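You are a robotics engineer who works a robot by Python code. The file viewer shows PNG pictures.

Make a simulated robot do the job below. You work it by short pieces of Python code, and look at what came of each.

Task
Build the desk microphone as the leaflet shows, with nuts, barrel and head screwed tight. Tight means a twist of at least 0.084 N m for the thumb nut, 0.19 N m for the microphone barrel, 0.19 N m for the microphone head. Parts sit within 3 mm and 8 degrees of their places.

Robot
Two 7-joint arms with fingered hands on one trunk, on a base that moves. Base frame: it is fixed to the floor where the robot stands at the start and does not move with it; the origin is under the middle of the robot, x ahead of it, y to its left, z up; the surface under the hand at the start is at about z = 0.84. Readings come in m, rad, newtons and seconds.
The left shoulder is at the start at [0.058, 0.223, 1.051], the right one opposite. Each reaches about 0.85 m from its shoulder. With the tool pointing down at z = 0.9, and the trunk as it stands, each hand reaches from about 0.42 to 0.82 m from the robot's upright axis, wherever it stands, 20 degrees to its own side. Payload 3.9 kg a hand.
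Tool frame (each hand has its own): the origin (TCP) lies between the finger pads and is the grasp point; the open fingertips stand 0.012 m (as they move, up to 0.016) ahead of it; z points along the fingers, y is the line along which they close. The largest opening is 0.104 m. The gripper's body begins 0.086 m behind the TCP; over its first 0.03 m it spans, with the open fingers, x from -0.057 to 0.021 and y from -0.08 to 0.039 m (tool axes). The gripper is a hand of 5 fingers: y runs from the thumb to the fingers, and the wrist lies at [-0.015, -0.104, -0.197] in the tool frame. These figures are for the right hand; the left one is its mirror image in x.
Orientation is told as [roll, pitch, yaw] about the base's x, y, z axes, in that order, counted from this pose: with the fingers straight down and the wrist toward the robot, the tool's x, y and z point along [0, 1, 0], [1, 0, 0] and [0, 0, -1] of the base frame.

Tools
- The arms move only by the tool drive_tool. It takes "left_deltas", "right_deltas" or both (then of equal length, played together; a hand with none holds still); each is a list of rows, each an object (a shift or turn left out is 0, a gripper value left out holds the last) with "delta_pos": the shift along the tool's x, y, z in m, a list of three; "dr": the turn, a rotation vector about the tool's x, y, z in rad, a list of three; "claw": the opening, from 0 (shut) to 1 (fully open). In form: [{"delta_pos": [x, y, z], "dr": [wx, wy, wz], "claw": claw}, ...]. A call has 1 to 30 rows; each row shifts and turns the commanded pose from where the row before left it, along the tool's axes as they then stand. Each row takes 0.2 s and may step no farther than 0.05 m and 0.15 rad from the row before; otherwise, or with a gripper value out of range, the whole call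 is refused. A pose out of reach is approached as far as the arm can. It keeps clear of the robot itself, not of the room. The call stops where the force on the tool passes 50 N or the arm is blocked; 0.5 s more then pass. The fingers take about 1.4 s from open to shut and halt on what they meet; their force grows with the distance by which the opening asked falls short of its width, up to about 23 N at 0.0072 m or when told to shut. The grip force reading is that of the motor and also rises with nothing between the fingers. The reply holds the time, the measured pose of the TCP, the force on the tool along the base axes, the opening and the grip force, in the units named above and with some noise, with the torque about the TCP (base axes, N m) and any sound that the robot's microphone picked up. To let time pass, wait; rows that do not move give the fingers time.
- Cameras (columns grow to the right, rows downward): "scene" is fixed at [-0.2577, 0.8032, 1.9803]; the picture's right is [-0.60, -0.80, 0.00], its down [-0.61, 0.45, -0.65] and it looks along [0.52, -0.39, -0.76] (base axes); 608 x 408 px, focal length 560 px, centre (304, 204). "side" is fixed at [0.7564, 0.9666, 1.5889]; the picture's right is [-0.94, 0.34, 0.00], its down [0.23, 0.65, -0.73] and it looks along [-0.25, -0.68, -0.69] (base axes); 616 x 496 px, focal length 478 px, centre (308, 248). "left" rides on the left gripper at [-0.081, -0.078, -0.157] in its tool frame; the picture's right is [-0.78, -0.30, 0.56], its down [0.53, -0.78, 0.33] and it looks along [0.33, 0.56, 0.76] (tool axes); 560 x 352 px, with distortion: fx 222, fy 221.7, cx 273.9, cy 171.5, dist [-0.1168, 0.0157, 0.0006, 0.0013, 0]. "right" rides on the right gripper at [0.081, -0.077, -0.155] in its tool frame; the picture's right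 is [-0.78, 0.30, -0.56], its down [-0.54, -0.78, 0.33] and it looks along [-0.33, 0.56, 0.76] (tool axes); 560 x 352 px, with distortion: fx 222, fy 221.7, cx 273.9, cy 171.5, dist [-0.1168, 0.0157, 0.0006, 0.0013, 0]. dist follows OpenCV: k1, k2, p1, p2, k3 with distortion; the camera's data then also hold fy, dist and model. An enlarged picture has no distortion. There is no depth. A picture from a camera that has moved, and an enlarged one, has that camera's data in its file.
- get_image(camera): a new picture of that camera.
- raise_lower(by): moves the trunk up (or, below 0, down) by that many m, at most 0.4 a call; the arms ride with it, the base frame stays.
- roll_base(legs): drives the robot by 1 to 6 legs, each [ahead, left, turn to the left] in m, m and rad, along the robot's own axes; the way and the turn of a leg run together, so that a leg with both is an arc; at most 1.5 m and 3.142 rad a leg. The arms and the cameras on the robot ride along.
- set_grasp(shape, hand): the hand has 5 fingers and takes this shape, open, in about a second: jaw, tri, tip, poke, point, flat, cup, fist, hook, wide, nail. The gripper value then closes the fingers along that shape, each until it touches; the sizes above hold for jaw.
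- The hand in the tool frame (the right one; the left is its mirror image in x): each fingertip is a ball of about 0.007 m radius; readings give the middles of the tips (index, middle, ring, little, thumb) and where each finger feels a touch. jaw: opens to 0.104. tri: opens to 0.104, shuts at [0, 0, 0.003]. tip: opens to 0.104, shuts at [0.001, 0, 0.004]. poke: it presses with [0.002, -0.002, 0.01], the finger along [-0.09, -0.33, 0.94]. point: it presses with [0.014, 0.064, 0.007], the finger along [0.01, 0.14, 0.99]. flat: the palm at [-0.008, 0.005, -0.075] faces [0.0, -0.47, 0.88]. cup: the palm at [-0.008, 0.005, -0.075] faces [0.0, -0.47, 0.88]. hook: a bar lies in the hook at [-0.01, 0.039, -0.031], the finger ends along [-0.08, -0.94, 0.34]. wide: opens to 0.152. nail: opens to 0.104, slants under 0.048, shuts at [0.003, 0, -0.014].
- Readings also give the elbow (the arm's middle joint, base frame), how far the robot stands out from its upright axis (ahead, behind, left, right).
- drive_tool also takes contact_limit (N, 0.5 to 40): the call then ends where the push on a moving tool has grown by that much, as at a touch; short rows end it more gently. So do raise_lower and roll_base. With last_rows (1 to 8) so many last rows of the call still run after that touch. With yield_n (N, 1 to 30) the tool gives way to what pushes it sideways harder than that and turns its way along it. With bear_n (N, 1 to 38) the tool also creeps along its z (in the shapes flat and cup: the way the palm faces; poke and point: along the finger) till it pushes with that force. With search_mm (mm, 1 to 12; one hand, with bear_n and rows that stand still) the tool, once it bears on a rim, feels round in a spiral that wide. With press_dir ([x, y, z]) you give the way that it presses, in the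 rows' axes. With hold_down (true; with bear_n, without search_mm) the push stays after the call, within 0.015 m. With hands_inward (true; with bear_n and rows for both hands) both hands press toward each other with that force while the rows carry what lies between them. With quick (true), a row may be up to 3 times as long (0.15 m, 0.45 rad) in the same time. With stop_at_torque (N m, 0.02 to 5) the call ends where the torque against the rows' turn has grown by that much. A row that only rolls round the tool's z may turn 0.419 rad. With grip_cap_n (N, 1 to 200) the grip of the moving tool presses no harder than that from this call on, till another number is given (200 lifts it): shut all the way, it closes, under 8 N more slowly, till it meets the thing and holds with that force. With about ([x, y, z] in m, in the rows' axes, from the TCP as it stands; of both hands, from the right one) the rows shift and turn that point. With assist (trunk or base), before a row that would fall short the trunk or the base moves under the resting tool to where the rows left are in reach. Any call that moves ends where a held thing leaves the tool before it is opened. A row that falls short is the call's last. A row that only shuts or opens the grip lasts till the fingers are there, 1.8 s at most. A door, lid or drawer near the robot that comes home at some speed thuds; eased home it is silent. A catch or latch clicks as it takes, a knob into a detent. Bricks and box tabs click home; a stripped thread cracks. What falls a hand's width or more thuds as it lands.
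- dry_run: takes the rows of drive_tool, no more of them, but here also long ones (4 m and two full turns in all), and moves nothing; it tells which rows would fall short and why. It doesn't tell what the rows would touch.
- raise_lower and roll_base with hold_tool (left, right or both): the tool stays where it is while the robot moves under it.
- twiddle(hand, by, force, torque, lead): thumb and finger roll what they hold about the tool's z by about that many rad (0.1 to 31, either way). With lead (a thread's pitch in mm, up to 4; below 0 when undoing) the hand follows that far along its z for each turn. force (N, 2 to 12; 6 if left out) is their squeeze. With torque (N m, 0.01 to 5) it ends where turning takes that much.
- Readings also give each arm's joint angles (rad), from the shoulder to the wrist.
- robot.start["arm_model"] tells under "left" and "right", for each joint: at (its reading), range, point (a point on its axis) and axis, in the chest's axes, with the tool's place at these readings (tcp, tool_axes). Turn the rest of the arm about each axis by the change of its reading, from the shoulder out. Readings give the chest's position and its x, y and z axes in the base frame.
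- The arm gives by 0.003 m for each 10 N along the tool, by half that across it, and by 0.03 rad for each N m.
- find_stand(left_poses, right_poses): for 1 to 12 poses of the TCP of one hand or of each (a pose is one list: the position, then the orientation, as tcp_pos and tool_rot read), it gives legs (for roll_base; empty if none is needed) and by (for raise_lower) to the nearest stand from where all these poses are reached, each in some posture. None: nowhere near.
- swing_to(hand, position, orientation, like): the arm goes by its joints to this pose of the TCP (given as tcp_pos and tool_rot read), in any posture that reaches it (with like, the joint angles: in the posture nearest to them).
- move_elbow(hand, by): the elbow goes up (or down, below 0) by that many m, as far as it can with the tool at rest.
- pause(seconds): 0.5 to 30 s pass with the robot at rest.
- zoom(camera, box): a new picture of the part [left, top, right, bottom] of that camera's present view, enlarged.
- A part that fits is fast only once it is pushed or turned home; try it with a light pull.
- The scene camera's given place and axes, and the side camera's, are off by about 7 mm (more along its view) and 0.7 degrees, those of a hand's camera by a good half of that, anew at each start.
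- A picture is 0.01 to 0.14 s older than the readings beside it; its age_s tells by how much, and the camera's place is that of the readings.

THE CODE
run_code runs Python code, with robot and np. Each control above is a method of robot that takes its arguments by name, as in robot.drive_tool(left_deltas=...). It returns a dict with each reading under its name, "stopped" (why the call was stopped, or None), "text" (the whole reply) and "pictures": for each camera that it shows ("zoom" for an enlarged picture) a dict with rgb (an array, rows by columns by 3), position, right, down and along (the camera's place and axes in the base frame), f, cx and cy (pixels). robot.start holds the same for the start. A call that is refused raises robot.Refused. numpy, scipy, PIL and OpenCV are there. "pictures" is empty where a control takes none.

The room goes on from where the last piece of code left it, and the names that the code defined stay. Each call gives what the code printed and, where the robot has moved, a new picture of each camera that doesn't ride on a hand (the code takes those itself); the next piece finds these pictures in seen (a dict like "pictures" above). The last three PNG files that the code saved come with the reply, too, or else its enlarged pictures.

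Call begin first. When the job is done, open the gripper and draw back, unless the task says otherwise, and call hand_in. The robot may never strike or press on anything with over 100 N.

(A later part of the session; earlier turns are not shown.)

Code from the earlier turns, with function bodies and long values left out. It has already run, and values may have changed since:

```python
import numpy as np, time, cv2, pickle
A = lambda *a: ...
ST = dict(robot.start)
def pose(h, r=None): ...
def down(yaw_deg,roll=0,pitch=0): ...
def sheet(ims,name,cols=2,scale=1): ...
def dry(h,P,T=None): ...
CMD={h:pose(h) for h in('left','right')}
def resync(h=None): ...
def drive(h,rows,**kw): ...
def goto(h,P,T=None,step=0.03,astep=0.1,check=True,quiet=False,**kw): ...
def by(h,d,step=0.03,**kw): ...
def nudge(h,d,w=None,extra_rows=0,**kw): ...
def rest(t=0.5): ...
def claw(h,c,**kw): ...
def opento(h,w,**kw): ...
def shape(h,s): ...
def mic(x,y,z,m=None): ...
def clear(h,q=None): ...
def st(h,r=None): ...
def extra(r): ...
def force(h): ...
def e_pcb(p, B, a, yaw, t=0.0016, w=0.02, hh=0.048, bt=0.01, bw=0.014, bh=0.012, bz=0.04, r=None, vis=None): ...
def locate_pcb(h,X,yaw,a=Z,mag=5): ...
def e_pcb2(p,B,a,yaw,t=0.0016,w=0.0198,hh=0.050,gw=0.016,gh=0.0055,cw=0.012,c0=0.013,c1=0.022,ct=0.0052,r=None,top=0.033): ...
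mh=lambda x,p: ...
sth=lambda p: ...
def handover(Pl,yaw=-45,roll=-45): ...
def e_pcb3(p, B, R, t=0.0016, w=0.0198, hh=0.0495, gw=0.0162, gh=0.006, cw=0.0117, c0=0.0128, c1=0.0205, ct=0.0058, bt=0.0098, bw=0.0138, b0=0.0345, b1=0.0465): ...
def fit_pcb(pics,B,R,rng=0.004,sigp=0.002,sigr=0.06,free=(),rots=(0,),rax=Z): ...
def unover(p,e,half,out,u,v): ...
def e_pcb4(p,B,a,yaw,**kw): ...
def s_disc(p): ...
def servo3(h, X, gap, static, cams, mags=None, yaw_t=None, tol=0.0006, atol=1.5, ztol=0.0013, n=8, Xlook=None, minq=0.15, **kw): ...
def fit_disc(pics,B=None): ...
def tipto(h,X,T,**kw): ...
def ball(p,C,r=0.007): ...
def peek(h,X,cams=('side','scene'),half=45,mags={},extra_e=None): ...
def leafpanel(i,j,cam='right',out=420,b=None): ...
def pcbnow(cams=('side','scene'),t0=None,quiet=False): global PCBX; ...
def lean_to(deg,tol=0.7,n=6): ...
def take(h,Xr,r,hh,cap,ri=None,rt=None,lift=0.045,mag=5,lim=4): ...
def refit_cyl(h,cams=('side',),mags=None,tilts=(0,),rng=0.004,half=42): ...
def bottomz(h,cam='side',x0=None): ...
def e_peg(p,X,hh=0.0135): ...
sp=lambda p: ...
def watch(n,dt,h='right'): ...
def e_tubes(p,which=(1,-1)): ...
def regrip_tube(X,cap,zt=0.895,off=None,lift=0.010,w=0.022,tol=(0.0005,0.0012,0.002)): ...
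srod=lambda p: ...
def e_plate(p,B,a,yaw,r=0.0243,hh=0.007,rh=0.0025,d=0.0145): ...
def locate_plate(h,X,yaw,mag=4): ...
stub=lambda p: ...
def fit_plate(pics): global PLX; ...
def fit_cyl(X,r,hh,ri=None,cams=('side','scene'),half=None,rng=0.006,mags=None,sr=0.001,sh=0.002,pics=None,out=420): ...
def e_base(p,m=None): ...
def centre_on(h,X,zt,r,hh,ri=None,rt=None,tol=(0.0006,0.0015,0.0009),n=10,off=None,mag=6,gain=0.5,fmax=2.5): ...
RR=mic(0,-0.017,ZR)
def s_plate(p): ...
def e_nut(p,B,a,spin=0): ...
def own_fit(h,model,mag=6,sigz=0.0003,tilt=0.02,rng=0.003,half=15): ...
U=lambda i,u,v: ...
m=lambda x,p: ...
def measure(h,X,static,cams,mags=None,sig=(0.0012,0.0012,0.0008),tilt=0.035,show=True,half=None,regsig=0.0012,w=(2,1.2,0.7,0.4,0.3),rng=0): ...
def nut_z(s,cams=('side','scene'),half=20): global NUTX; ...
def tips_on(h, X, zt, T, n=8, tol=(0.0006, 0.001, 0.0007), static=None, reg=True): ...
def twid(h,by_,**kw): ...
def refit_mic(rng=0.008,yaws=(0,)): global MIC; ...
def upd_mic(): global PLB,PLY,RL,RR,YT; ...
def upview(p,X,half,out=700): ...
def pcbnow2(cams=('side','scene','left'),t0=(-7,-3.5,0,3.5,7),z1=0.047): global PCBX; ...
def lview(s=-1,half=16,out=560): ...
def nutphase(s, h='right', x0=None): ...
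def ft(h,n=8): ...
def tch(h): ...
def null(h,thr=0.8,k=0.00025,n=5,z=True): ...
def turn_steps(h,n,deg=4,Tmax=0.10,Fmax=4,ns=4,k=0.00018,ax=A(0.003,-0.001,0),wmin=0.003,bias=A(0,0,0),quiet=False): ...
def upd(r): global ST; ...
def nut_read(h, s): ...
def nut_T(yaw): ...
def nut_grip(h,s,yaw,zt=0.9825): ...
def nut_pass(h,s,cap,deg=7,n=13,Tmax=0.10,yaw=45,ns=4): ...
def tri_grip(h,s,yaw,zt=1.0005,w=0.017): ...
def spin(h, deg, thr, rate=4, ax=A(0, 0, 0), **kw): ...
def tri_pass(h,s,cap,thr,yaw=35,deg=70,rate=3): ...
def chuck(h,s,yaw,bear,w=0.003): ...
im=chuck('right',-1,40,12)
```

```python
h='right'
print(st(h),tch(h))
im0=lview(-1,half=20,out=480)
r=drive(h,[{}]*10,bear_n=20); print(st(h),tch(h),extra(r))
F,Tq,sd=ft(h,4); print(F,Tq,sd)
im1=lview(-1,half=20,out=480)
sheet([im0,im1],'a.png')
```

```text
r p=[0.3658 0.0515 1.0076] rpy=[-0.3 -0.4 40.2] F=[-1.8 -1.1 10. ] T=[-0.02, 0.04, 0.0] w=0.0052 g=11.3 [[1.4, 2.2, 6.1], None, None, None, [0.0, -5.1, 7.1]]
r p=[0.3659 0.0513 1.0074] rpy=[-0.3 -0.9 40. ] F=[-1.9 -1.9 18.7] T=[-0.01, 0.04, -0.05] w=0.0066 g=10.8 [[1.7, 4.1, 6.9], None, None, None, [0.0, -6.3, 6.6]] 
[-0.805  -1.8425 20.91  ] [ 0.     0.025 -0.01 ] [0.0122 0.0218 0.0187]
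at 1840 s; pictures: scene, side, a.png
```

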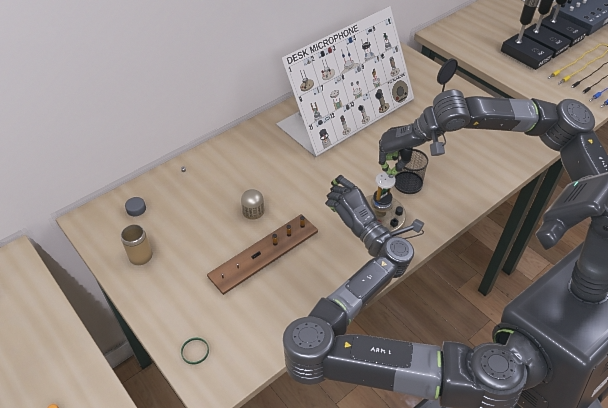

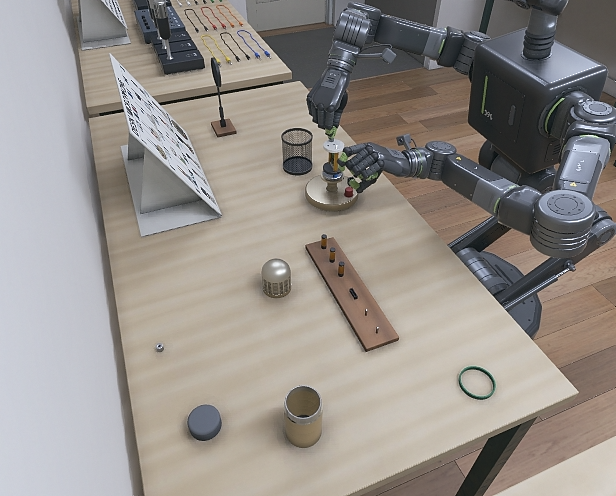

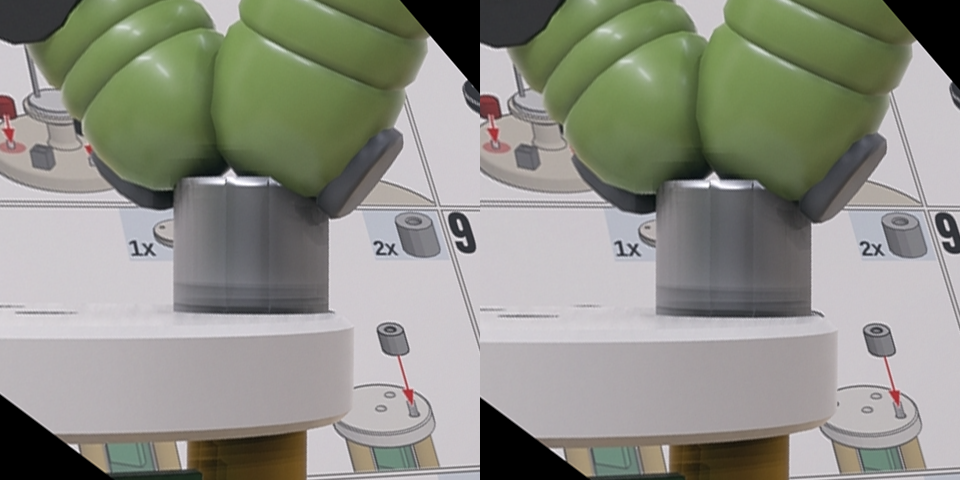

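```python
r=spin(h,30,0.08,rate=3,ax=A(0.0008,-0.0011,0.006),bear_n=20); print(r['stopped'],tch(h))
F,Tq,sd=ft(h,5); print(F,Tq,sd,tch(h))
im2=lview(-1,half=20,out=480)
sheet([im1,im2],'a.png')
```

```text
spin thr 0.08: turned 29.2 r p=[0.3674 0.0515 1.0055] rpy=[-0.1 -0.7 10.8] F=[-0.6  1.7 20.2] T=[0.01, -0.02, 0.04] w=0.0063 g=10.6 
None [[-0.1, 3.5, 8.3], None, None, None, [-3.2, -6.1, 7.3]]
[-0.504  1.432 20.03 ] [0.028 0.002 0.048] [0.0133 0.0204 0.0172] [[-0.2, 2.9, 8.3], None, None, None, [-3.2, -6.0, 7.1]]
at 1844 s; pictures: scene, side, a.png
```

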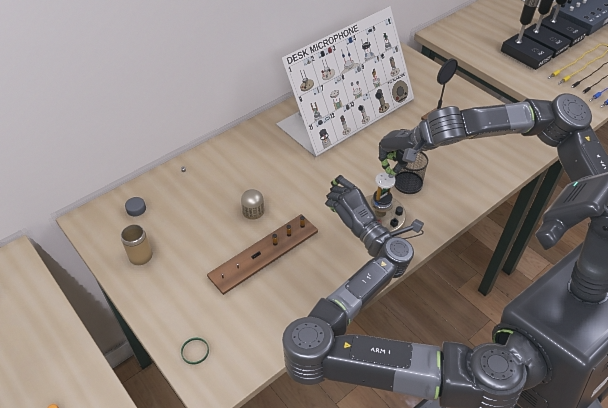

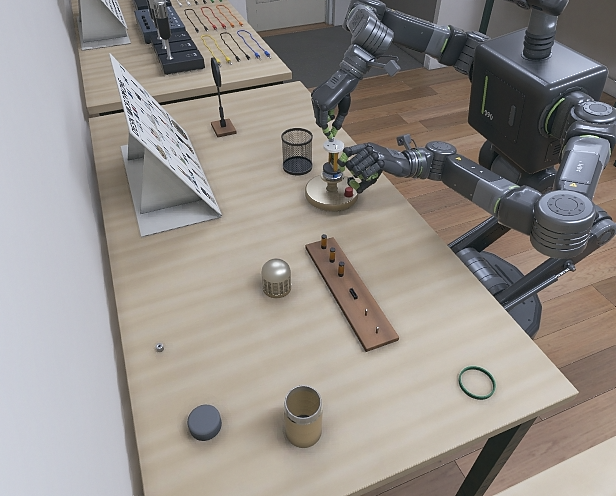

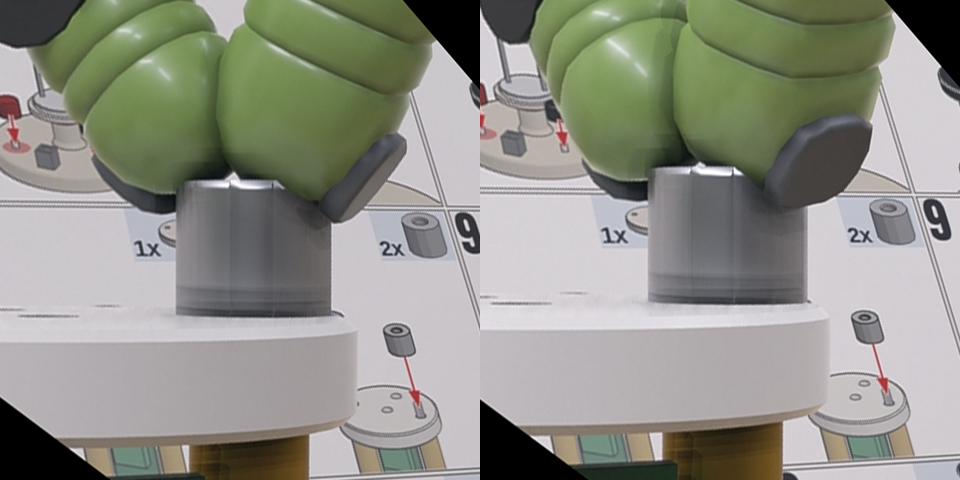

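```python
print(np.array(ST['right_fingertips'])[[0,4]])
r=drive(h,[{}]*8,bear_n=28); print(st(h),tch(h),extra(r))
ims=[im2]
for k in range(2):
    r=spin(h,12,0.06,rate=3,ax=A(-0.0012,-0.0014,0.007),bear_n=28); print(r['stopped'],tch(h))
    F,Tq,sd=ft(h,4); print(F,Tq,tch(h))
    ims.append(lview(-1,half=20,out=480))
    if r['stopped']: break
sheet(ims,'a.png',cols=3)
```

```text
[[ 0.0036  0.0041  0.0018]
 [-0.0019 -0.0061  0.0007]]
r p=[0.3673 0.0515 1.0055] rpy=[-0.2 -1.  10.2] F=[-0.6  0.9 26.7] T=[-0.02, 0.03, 0.07] w=0.0063 g=11.4 [[-0.1, 3.0, 8.0], None, None, None, [-3.3, -5.9, 8.4]] 
spin thr 0.06: turned 11.5 r p=[0.3677 0.0515 1.0054] rpy=[-0.2 -1.  -1.3] F=[-0.6  0.7 30.8] T=[-0.02, 0.01, 0.09] w=0.0064 g=10.7 
None [[0.6, 2.0, 7.5], None, None, None, [-2.2, -5.9, 8.6]]
[-1.2375  1.08   29.1675] [-0.0375  0.05    0.075 ] [[-1.3, 3.1, 8.3], None, None, None, [-1.4, -5.7, 8.2]]
spin thr 0.06: turned 12.1 r p=[0.3683 0.0519 1.0055] rpy=[ -0.2  -1.  -13.6] F=[-0.5  0.1 27.8] T=[-0.04, 0.06, 0.06] w=0.0063 g=11.1 
None [[0.0, 3.3, 8.4], None, None, None, [-1.9, -7.5, 7.5]]
[-0.735   1.4325 28.0975] [-0.01    0.06    0.0775] [[-0.1, 2.5, 8.0], None, None, None, [-1.6, -7.0, 8.2]]
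at 1851 s; pictures: scene, side, a.png
```

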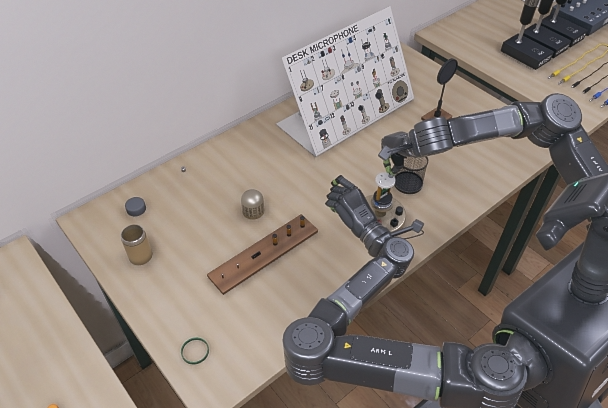

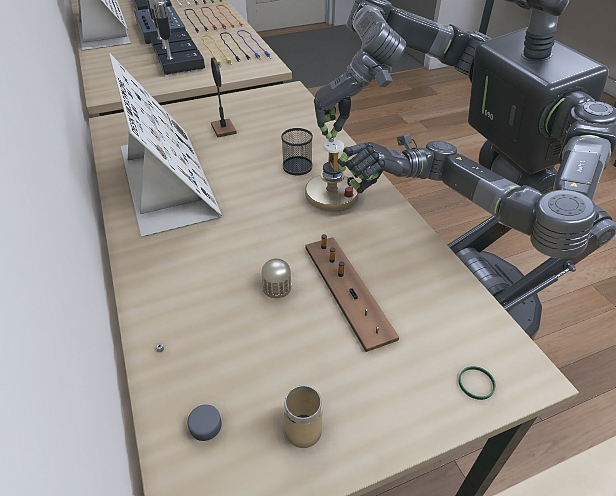

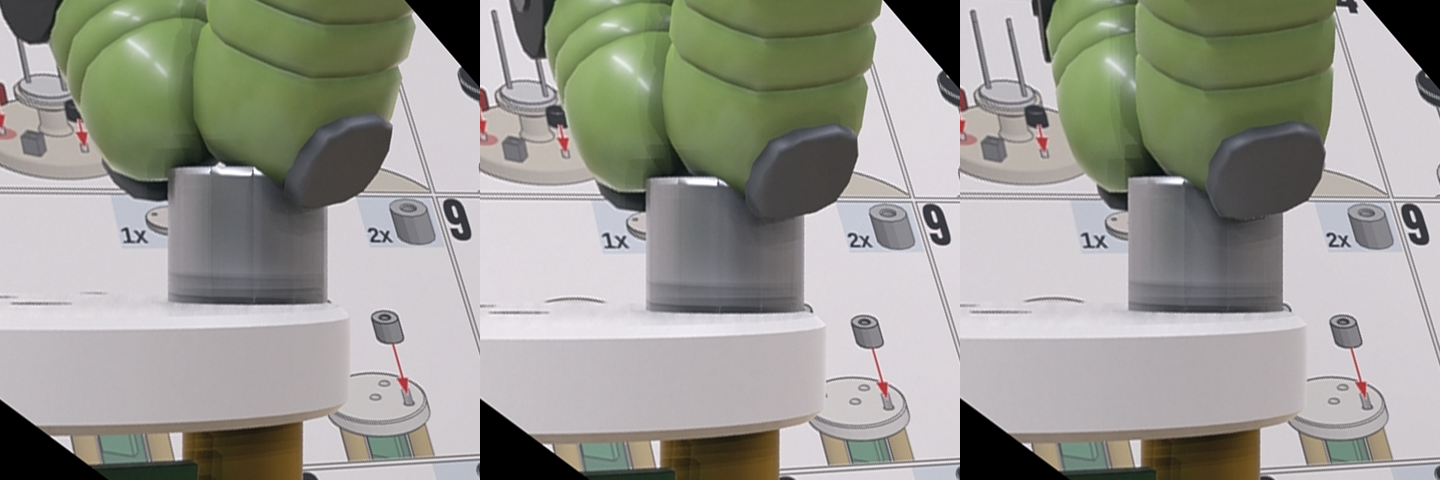

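```python
print(dry(h,CMD[h][0],down(-55))['text'].split('\n')[0], clear(h))
ims=[ims[-1]]
for k in range(2):
    r=spin(h,15,0.06,rate=3,ax=A(-0.0008,-0.0020,0.007),bear_n=28); print(r['stopped'],tch(h))
    F,Tq,sd=ft(h,8); print(F,Tq,tch(h))
    ims.append(lview(-1,half=20,out=480))
    if r['stopped']: break
sheet(ims,'a.png',cols=3)
```

```text
every row is in reach mic 162mm
spin thr 0.06: turned 14.8 r p=[0.3685 0.0514 1.0055] rpy=[ -0.3  -1.3 -28.5] F=[ 3.2  2.4 30.1] T=[-0.01, 0.05, 0.06] w=0.0064 g=10.7 
None [[-0.1, 2.6, 8.3], None, None, None, [-1.7, -7.3, 8.2]]
[ 2.1763  3.0962 29.8937] [0.0225 0.0362 0.085 ] [[-1.0, 3.1, 7.9], None, None, None, [-2.1, -6.9, 7.0]]
spin thr 0.06: turned 15.1 r p=[0.3678 0.0501 1.006 ] rpy=[ -0.5  -1.1 -43.8] F=[ 4.7  3.2 29.6] T=[0.01, 0.02, 0.05] w=0.0063 g=10.7 
None [[-0.1, 2.5, 8.2], None, None, None, [-2.3, -6.9, 9.2]]
[ 3.51    3.7125 29.3263] [0.0412 0.0437 0.0913] [[-0.1, 2.8, 7.1], None, None, None, [-3.1, -7.2, 9.2]]
at 1858 s; pictures: scene, side, a.png
```

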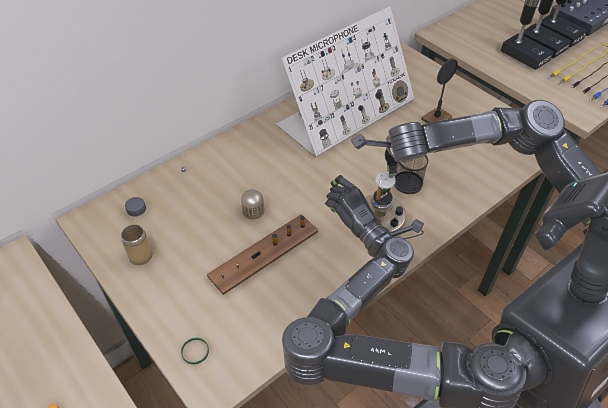

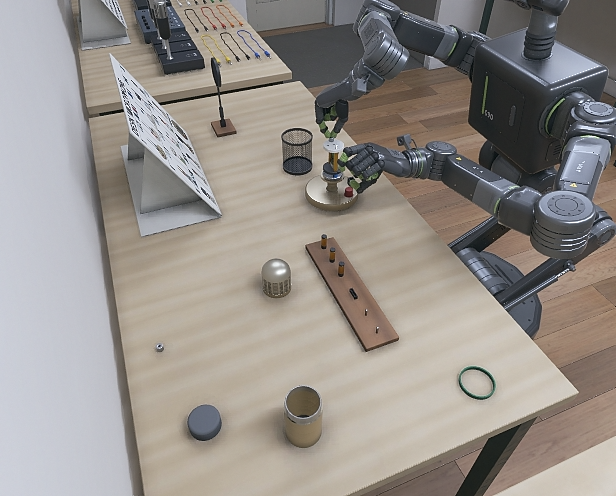

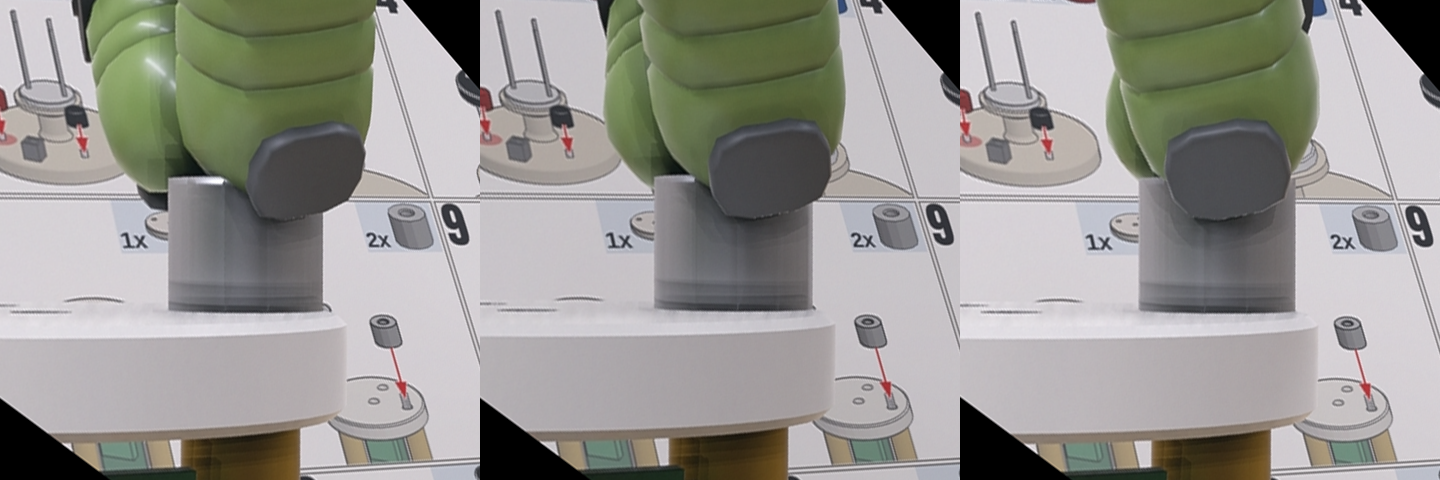

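```python
def unchuck(h,back=10):
    null(h,z=False,k=0.00015); print(st(h))
    if back: spin(h,-back,None,rate=3,ax=A(-0.0008,-0.0020,0.007))
    for k in range(14):
        F=force(h)
        if F[2]<0.6 and np.linalg.norm(F[:2])<1: break
        nudge(h,np.r_[np.clip(F[:2]*0.00015,-0.0005,0.0005),np.clip(F[2]*0.00015,0.0007,0.002)],extra_rows=2)
    print(st(h),tch(h)); resync(h); by(h,A(0,0,0.006),0.002,quiet=True); opento(h,0.016); rest()
unchuck(h)
Xn,ph,q,im=nut_read(h,-1); print(Xn,ph,q)
sheet([im,lview(-1,half=20,out=420)],'a.png')
```

```text
r p=[0.368  0.0503 1.006 ] rpy=[ -0.7  -1.1 -43.8] F=[ 0.4  0.6 28.4] T=[0.03, 0.06, 0.08] w=0.0064 g=10.9
spin thr None: turned -9.6 r p=[0.3678 0.0505 1.0061] rpy=[ -0.5  -1.  -34.2] F=[-2.6 -1.5 26.8] T=[-0.02, 0.06, -0.03] w=0.0064 g=11.2 
r p=[0.3689 0.0509 1.0073] rpy=[ -1.1  -0.4 -33.9] F=[ 0.2 -0.3  1.1] T=[0.0, 0.0, -0.02] w=0.0039 g=0.1 STOP=stopped in row 3 (right hand): the held thing left the tool [None, None, None, None, [-0.5, -8.4, 9.3]]
r p=[0.3693 0.0514 1.0073] rpy=[ -1.1  -0.3 -33.9] F=[ 0.8 -0.2  0. ] T=[-0.02, 0.0, 0.03] w=0.0053 g=0.0 STOP=stopped in row 1 (right hand): the held thing left the tool 
[0.3643 0.0512 1.0003] 25.4 0.34
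at 1878 s; pictures: scene, side, a.png
```

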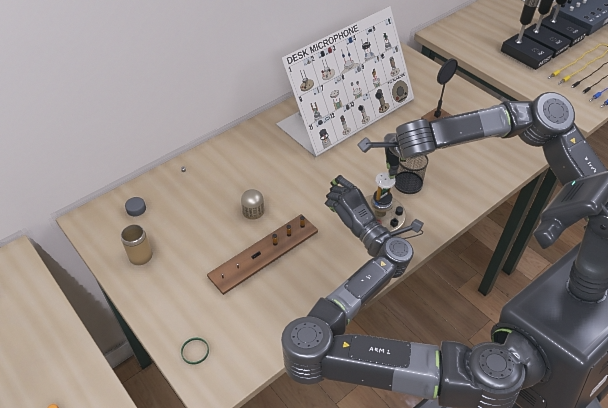

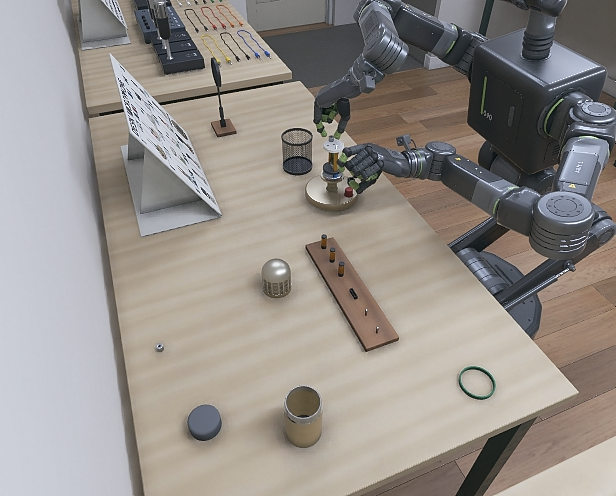

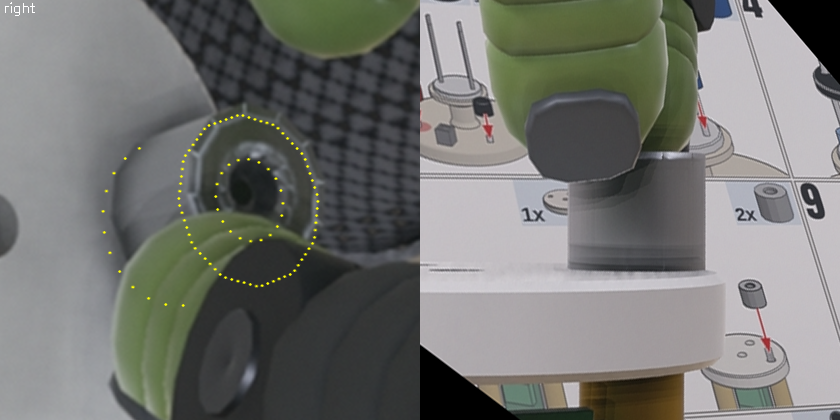

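```python
im=chuck(h,-1,40,10)
r=drive(h,[{}]*10,bear_n=28); print(st(h),tch(h)); null(h,z=False,k=0.00015); print(st(h),tch(h))
ims=[im,lview(-1,half=20,out=420)]
sheet(ims,'a.png')
```

```text
phase 28.4 0.59 [[0.8, 2.0, 0.2], [-2.3, 0.9, 1.7], [0.5, 0.7, 1.5], [0.5, -1.4, 1.4], [1.3, 1.3, 0.0], [-1.0, -0.5, -0.3], [2.3, -0.8, 1.1], [1.0, -0.1, -0.3], [-0.7, 0.1, -0.5], [-0.6, -0.0, -0.5]]
[[ 0.0008  0.0077  0.0043]
 [-0.0005 -0.0098  0.0025]]
r p=[0.3647 0.053  1.0068] rpy=[-0.1 -0.6 39.8] F=[-0.8  0.2  8. ] T=[0.01, 0.04, 0.01] w=0.004 g=3.7 [[0.7, 3.0, 6.9], None, None, None, [1.2, -3.7, 5.3]] 
r p=[0.3661 0.0523 1.0061] rpy=[-0.1 -1.4 39.7] F=[-0.3 -0.8 26. ] T=[-0.01, 0.01, -0.04] w=0.0026 g=2.2 [[2.1, 3.1, 6.7], None, None, None, [0.4, -5.2, 7.1]]
r p=[0.3659 0.0523 1.0063] rpy=[-0.1 -1.4 39.8] F=[ 0.2 -0.2 28.5] T=[-0.01, 0.02, -0.01] w=0.0012 g=1.8 [[1.2, 2.8, 7.1], None, None, None, [-0.5, -4.9, 6.2]]
at 1900 s; pictures: scene, side, a.png
```

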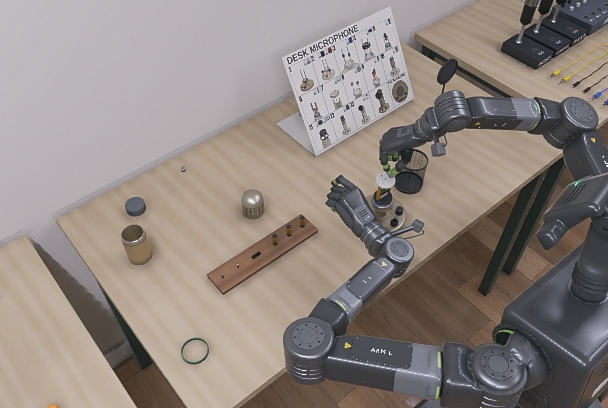

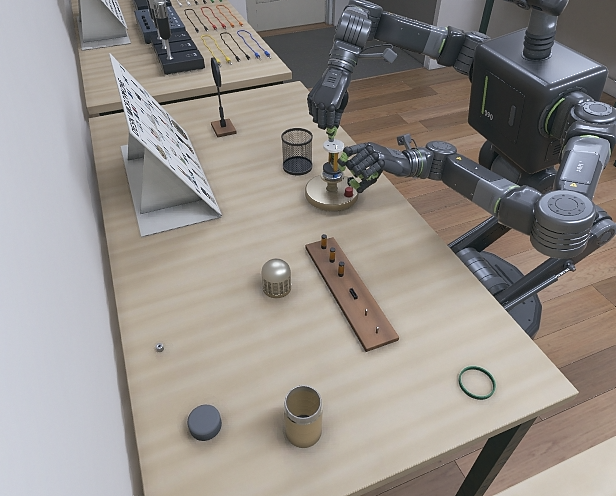

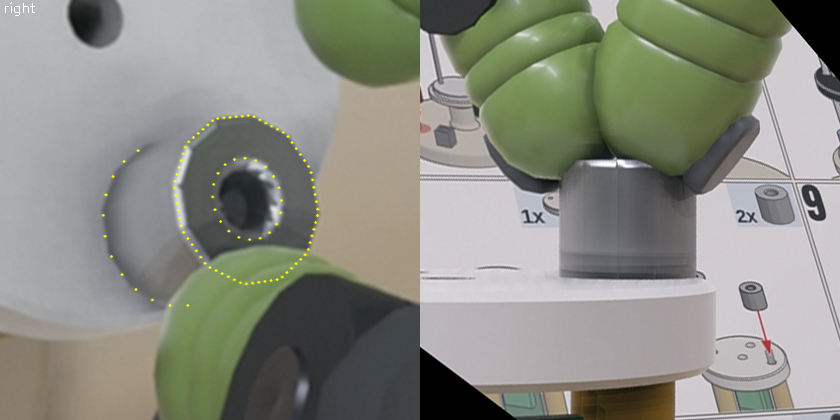

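```python
def cax(h):
    t=[x for x in tch(h) if x is not None] if not isinstance(tch(h),str) else None
    return np.mean(t,0)/1000
print(type(tch(h)),cax(h))
ims=[lview(-1,half=20,out=420)]
for k in range(3):
    r=spin(h,20 if k==0 else 15,0.12 if k==0 else 0.06,rate=3,ax=cax(h),bear_n=30); print(r['stopped'],tch(h))
    null(h,z=False,k=0.00012,thr=1.5,n=3)
    F,Tq,sd=ft(h,8); print(F,Tq,tch(h))
    ims.append(lview(-1,half=20,out=420))
    if r['stopped']: break
sheet(ims,'a.png',cols=4)
```

```text
<class 'list'> [ 0.0003 -0.0011  0.0067]
spin thr 0.12: turned 19.6 r p=[0.3643 0.0538 1.0076] rpy=[-0.2 -1.7 20.2] F=[-0.9  1.  31.9] T=[-0.01, -0.01, 0.03] w=0.0 g=0.1 
None [[0.7, 3.0, 7.3], None, None, None, [-0.5, -5.5, 7.1]]
[-0.4263  0.4863 31.3137] [0.0063 0.035  0.0387] [[1.4, 3.0, 7.5], None, None, None, [-2.1, -4.4, 6.8]]
spin thr 0.06: turned 14.8 r p=[0.3653 0.0532 1.0064] rpy=[-0.3 -1.7  5.4] F=[ 1.2  2.8 30.6] T=[-0.01, -0.01, 0.05] w=0.0 g=0.4 
None [[-0.6, 2.7, 8.4], None, None, None, [-2.8, -6.2, 7.6]]
[ 0.0488  1.25   29.9662] [-0.015   0.0462  0.0575] [[-0.2, 3.3, 8.5], None, None, None, [-4.8, -6.3, 8.0]]
spin thr 0.06: turned 15.2 r p=[0.367  0.0533 1.0058] rpy=[-0.5 -1.7 -9.9] F=[-0.3  3.  28.6] T=[0.0, 0.0, 0.05] w=0.0 g=0.2 
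None [[1.6, 2.5, 7.7], None, None, None, [-4.5, -5.2, 7.6]]
[ 0.4487  0.5188 29.555 ] [-0.0612  0.03    0.025 ] [[1.1, 3.0, 8.4], None, None, None, [-3.3, -5.2, 6.7]]
at 1914 s; pictures: scene, side, a.png
```

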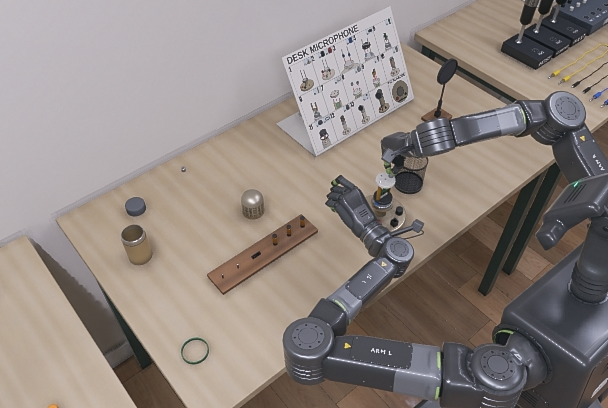

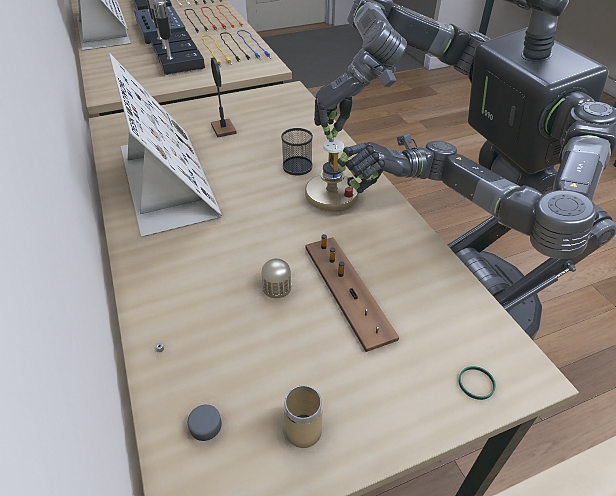

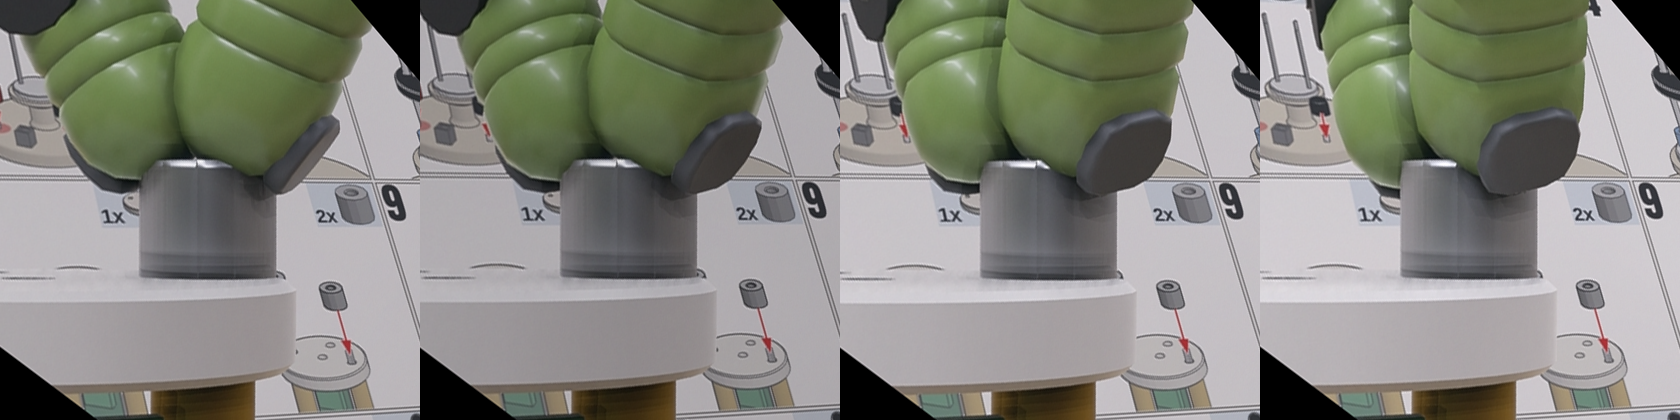

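```python
def unchuck(h,back=8):
    null(h,z=False,k=0.00015)
    if back: spin(h,-back,None,rate=3,ax=cax(h))
    for k in range(14):
        F=force(h)
        if F[2]<0.6 and np.linalg.norm(F[:2])<1: break
        nudge(h,np.r_[np.clip(F[:2]*0.00015,-0.0005,0.0005),np.clip(F[2]*0.00015,0.0007,0.002)],extra_rows=2)
    resync(h)
    for k in range(4):
        if pose(h)[0][2]>1.0125: break
        goto(h,np.r_[CMD[h][0][:2],1.0145],None,step=0.002,quiet=True)
    opento(h,0.016); rest(); print(st(h),tch(h))
unchuck(h)
im=chuck(h,-1,40,12,w=0.0068)
ims=[im,lview(-1,half=20,out=420)]
sheet(ims,'a.png')
```

```text
spin thr None: turned -8.0 r p=[0.3665 0.0532 1.0058] rpy=[-0.7 -1.7 -2.1] F=[-0.4  1.2 29.8] T=[-0.04, 0.02, -0.02] w=0.0 g=0.7 
r p=[0.3657 0.0521 1.0139] rpy=[-1.  -0.5 -2.1] F=[ 0.2 -0.1 -0.3] T=[-0.03, 0.0, 0.01] w=0.0151 g=0.2 [None, None, None, None, None]
 phase 23.3 0.56 [[2.9, 1.5, 1.6], [-0.5, 0.7, 0.1]]
[[ 0.0013  0.0093  0.0043]
 [ 0.0006 -0.0111  0.0028]]
r p=[0.3682 0.0495 0.9979] rpy=[-0.1 -0.6 39.8] F=[ 1.8 -2.   7.3] T=[0.13, -0.33, -0.08] w=0.0052 g=1.9 [[2.1, 8.2, 9.9], None, None, None, None]
at 1940 s; pictures: scene, side, a.png
```

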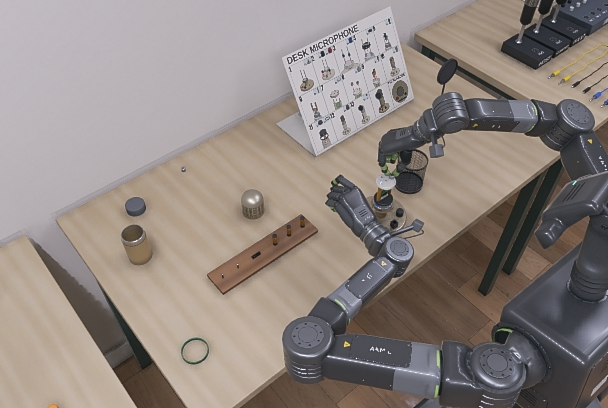

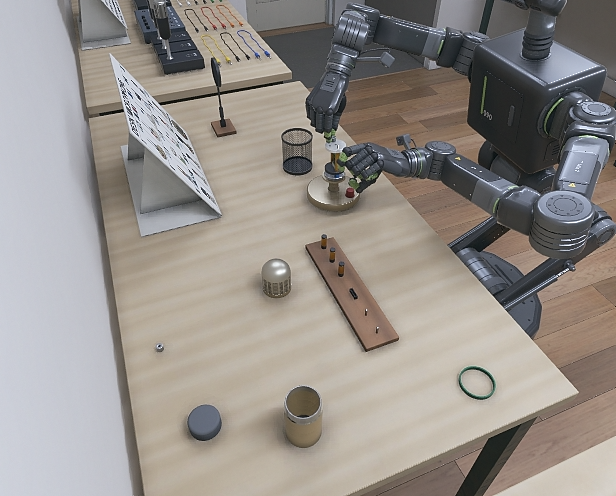

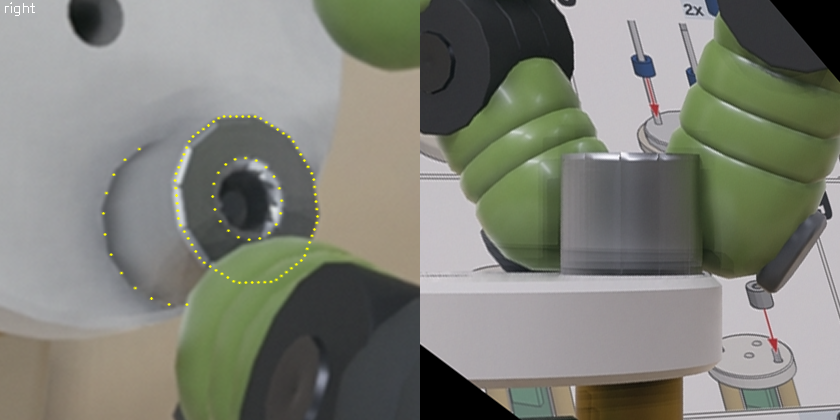

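```python
rest(); print(st(h),tch(h)); print(np.array(ST['right_fingertips']))
F,Tq,sd=ft(h,4); print(F,Tq,sd)
X=mic(0,-0.017,0.995)
ims=peek(h,X,cams=('side','scene','right'),half=45)+[lview(-1,half=45,out=520)]
sheet(ims,'a.png')
```

```text
r p=[0.3672 0.0497 0.9996] rpy=[ 0.1 -0.8 39.9] F=[ 2.3 -1.7 12.9] T=[0.23, -0.19, -0.03] w=0.005 g=0.1 [[3.1, 11.3, 11.5], None, None, None, None]
[[ 0.0011  0.0102  0.004 ]
 [-0.0092 -0.0028 -0.0481]
 [-0.0252 -0.008  -0.0556]
 [-0.0358 -0.0091 -0.0625]
 [-0.0014 -0.0139  0.0031]]
[ 2.08   -1.6325 13.1925] [ 0.1725 -0.145  -0.02  ] [0.0109 0.0384 0.0141]
at 1945 s; pictures: scene, side, a.png
```

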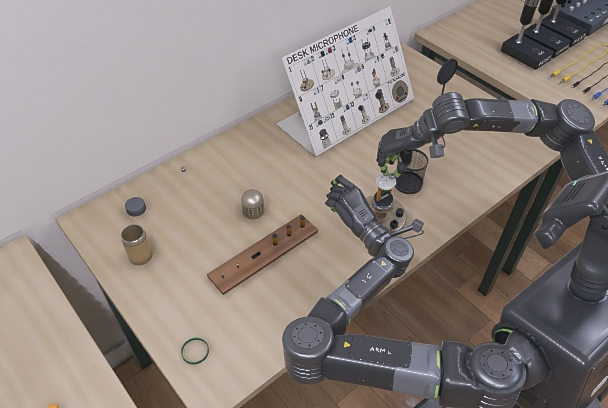

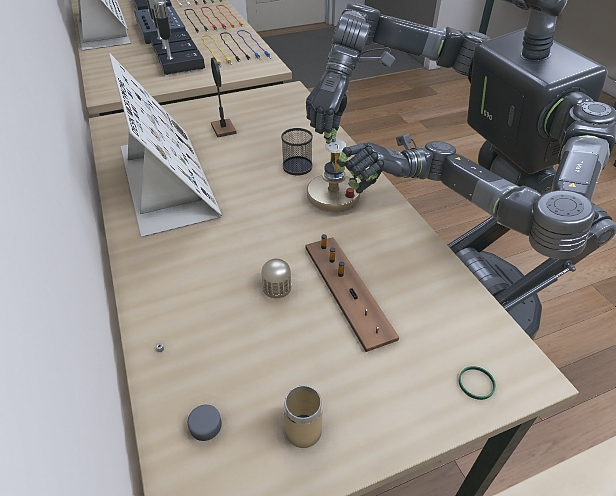

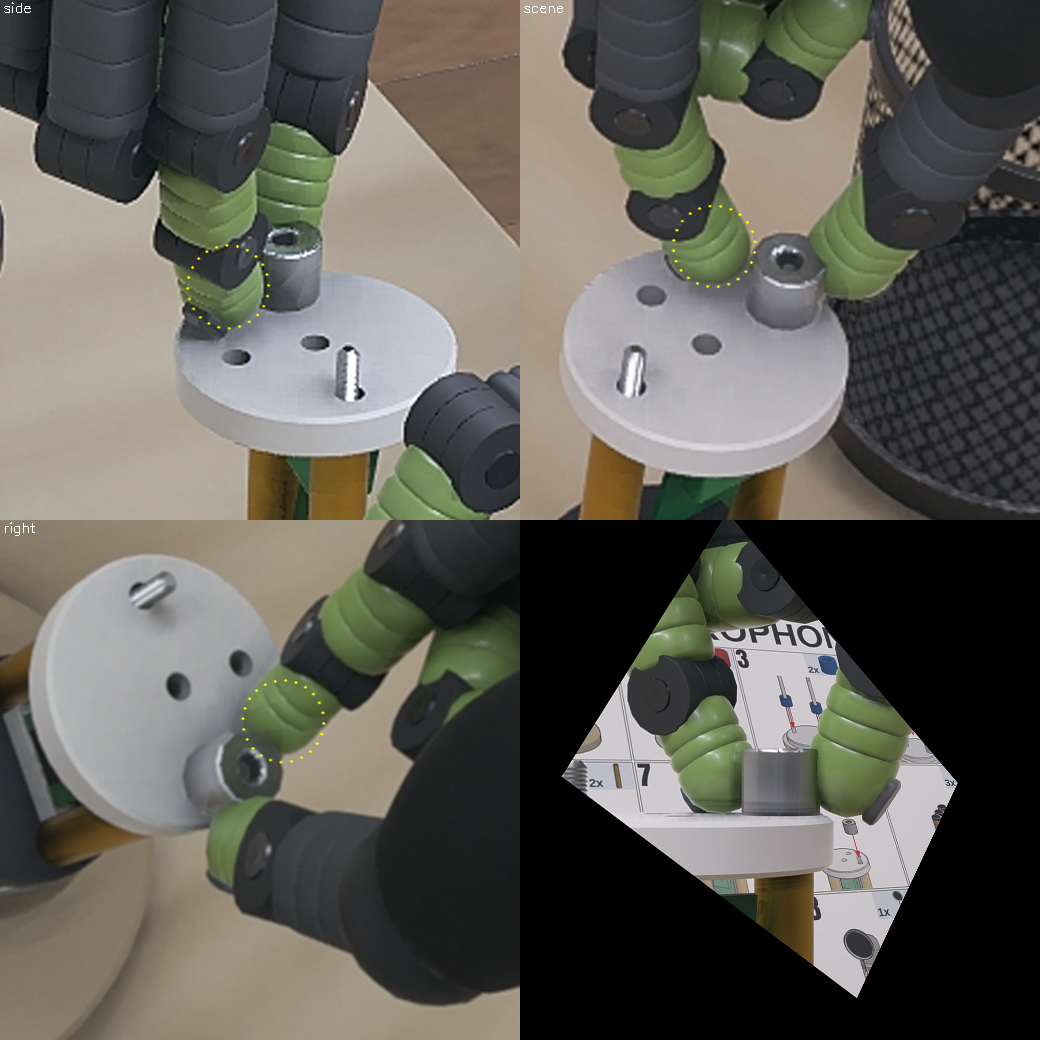

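```python
for k in range(10):
    F=force(h)
    if F[2]<0.8: break
    nudge(h,np.r_[np.clip(F[:2]*0.00015,-0.0005,0.0005),np.clip(F[2]*0.00015,0.0007,0.002)],extra_rows=2)
print(st(h),tch(h)); opento(h,0.02); rest(); resync(h)
for k in range(4):
    if pose(h)[0][2]>1.0125: break
    goto(h,np.r_[CMD[h][0][:2],1.0145],None,step=0.003,quiet=True)
print(st(h),tch(h))
im=chuck(h,-1,40,6,w=0.0038)
print(np.array(ST['right_fingertips'])[[0,4]])
ims=[im,lview(-1,half=20,out=420)]
sheet(ims,'a.png')
```

```text
r p=[0.3674 0.0486 1.0008] rpy=[-0.1 -0.2 39.9] F=[-0.8 -0.5  0.6] T=[-0.01, -0.01, 0.01] w=0.0049 g=0.1 [None, None, None, None, [3.1, -7.1, 3.1]]
r p=[0.3674 0.0472 1.0136] rpy=[-0.1 -0.3 39.9] F=[ 0.2 -0.7  0.6] T=[0.0, -0.01, -0.01] w=0.0215 g=0.0 [None, None, None, None, None]
Traceback (most recent call last):
  File "code235", line 10, in <module>
    im=chuck(h,-1,40,6,w=0.0038)
  File "code220", line 9, in chuck
    if q<0.3: sheet([im],'a.png'); raise RuntimeError('nut not found')
                                   ^^^^^^^^^^^^^^^^^^^^^^^^^^^^^^^^^^^
RuntimeError: nut not found
at 1961 s; pictures: scene, side, a.png
```

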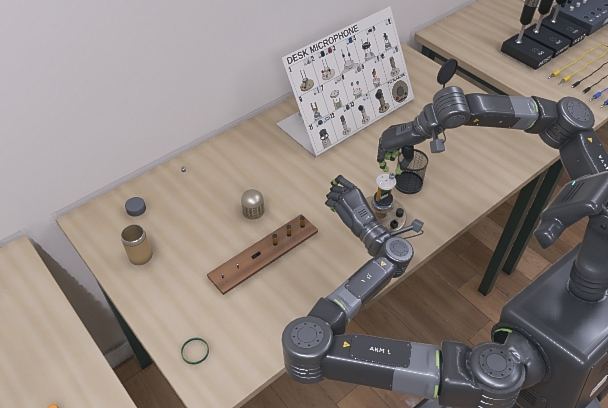

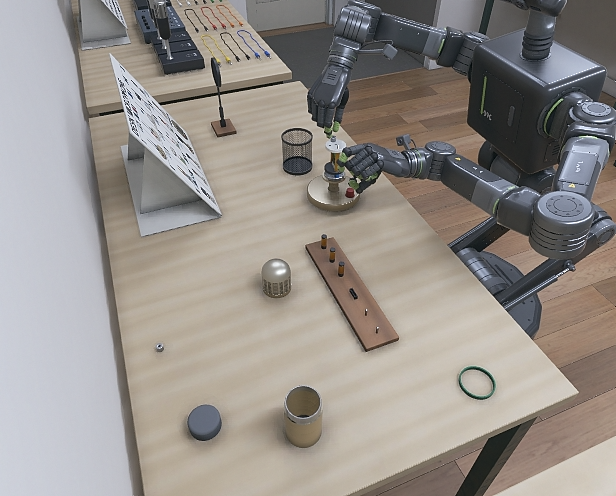

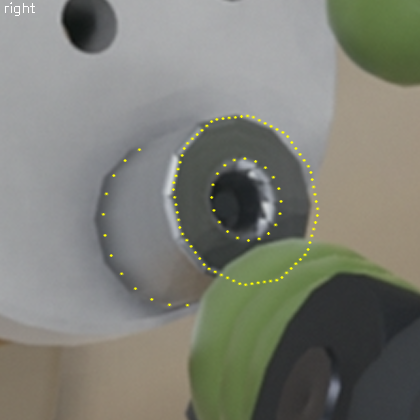

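```python
ims=refit_mic(rng=0.005)
Xn,ph,q,im=nut_read(h,-1); print(Xn,ph,q, mic(0,-0.017,1), pose(h)[0])
sheet(ims+[im],'a.png',cols=3)
```

```text
MIC [ 0.3622  0.0685 -0.0635] moved [-3.5  1.7] -2.5 [0.47, 0.6, 0.56, 0.72]
[0.3604 0.0534 1.0003] 5.4 0.62 [0.3611 0.0515 1.    ] [0.3631 0.0512 1.0152]
at 1961 s; pictures: a.png
```

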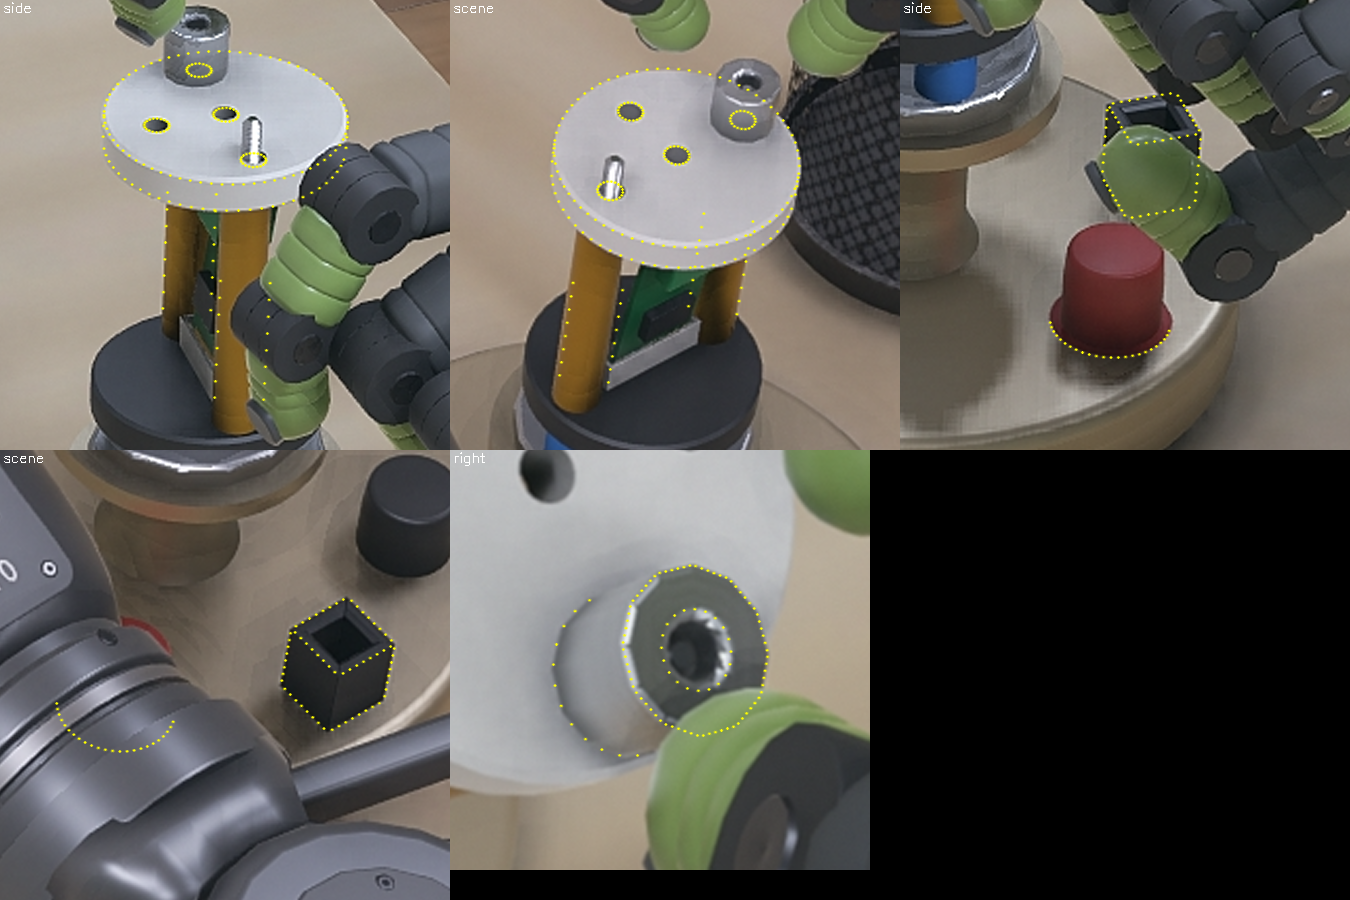

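```python
im0=lview(-1,half=20,out=420)
im=chuck(h,-1,40,6,w=0.0038)
print(np.array(ST['right_fingertips'])[[0,4]])
ims=[im0,im,lview(-1,half=20,out=420)]
sheet(ims,'a.png',cols=3)
```

```text
phase 5.5 0.53 [[-1.1, -0.7, 1.3], [-1.1, -0.7, 1.4], [1.7, 3.2, 1.1], [1.2, 0.1, -0.9], [0.9, 0.2, -1.0], [0.9, 0.1, -1.0], [-1.5, -0.7, 0.1], [-1.0, -0.8, -0.1], [1.8, -0.1, -0.1], [1.6, -0.2, -0.2]]
[[ 0.0015  0.0087  0.0038]
 [-0.0004 -0.0096  0.0031]]
r p=[0.362  0.0539 1.0073] rpy=[-0.1 -0.3 40.4] F=[-0.4 -0.2  4.4] T=[0.01, 0.05, -0.02] w=0.0042 g=1.6 [[0.5, 3.3, 7.5], None, None, None, [-0.5, -6.6, 7.7]] 
[[ 0.002   0.0058  0.0033]
 [ 0.0001 -0.0067  0.0023]]
at 1976 s; pictures: scene, side, a.png
```

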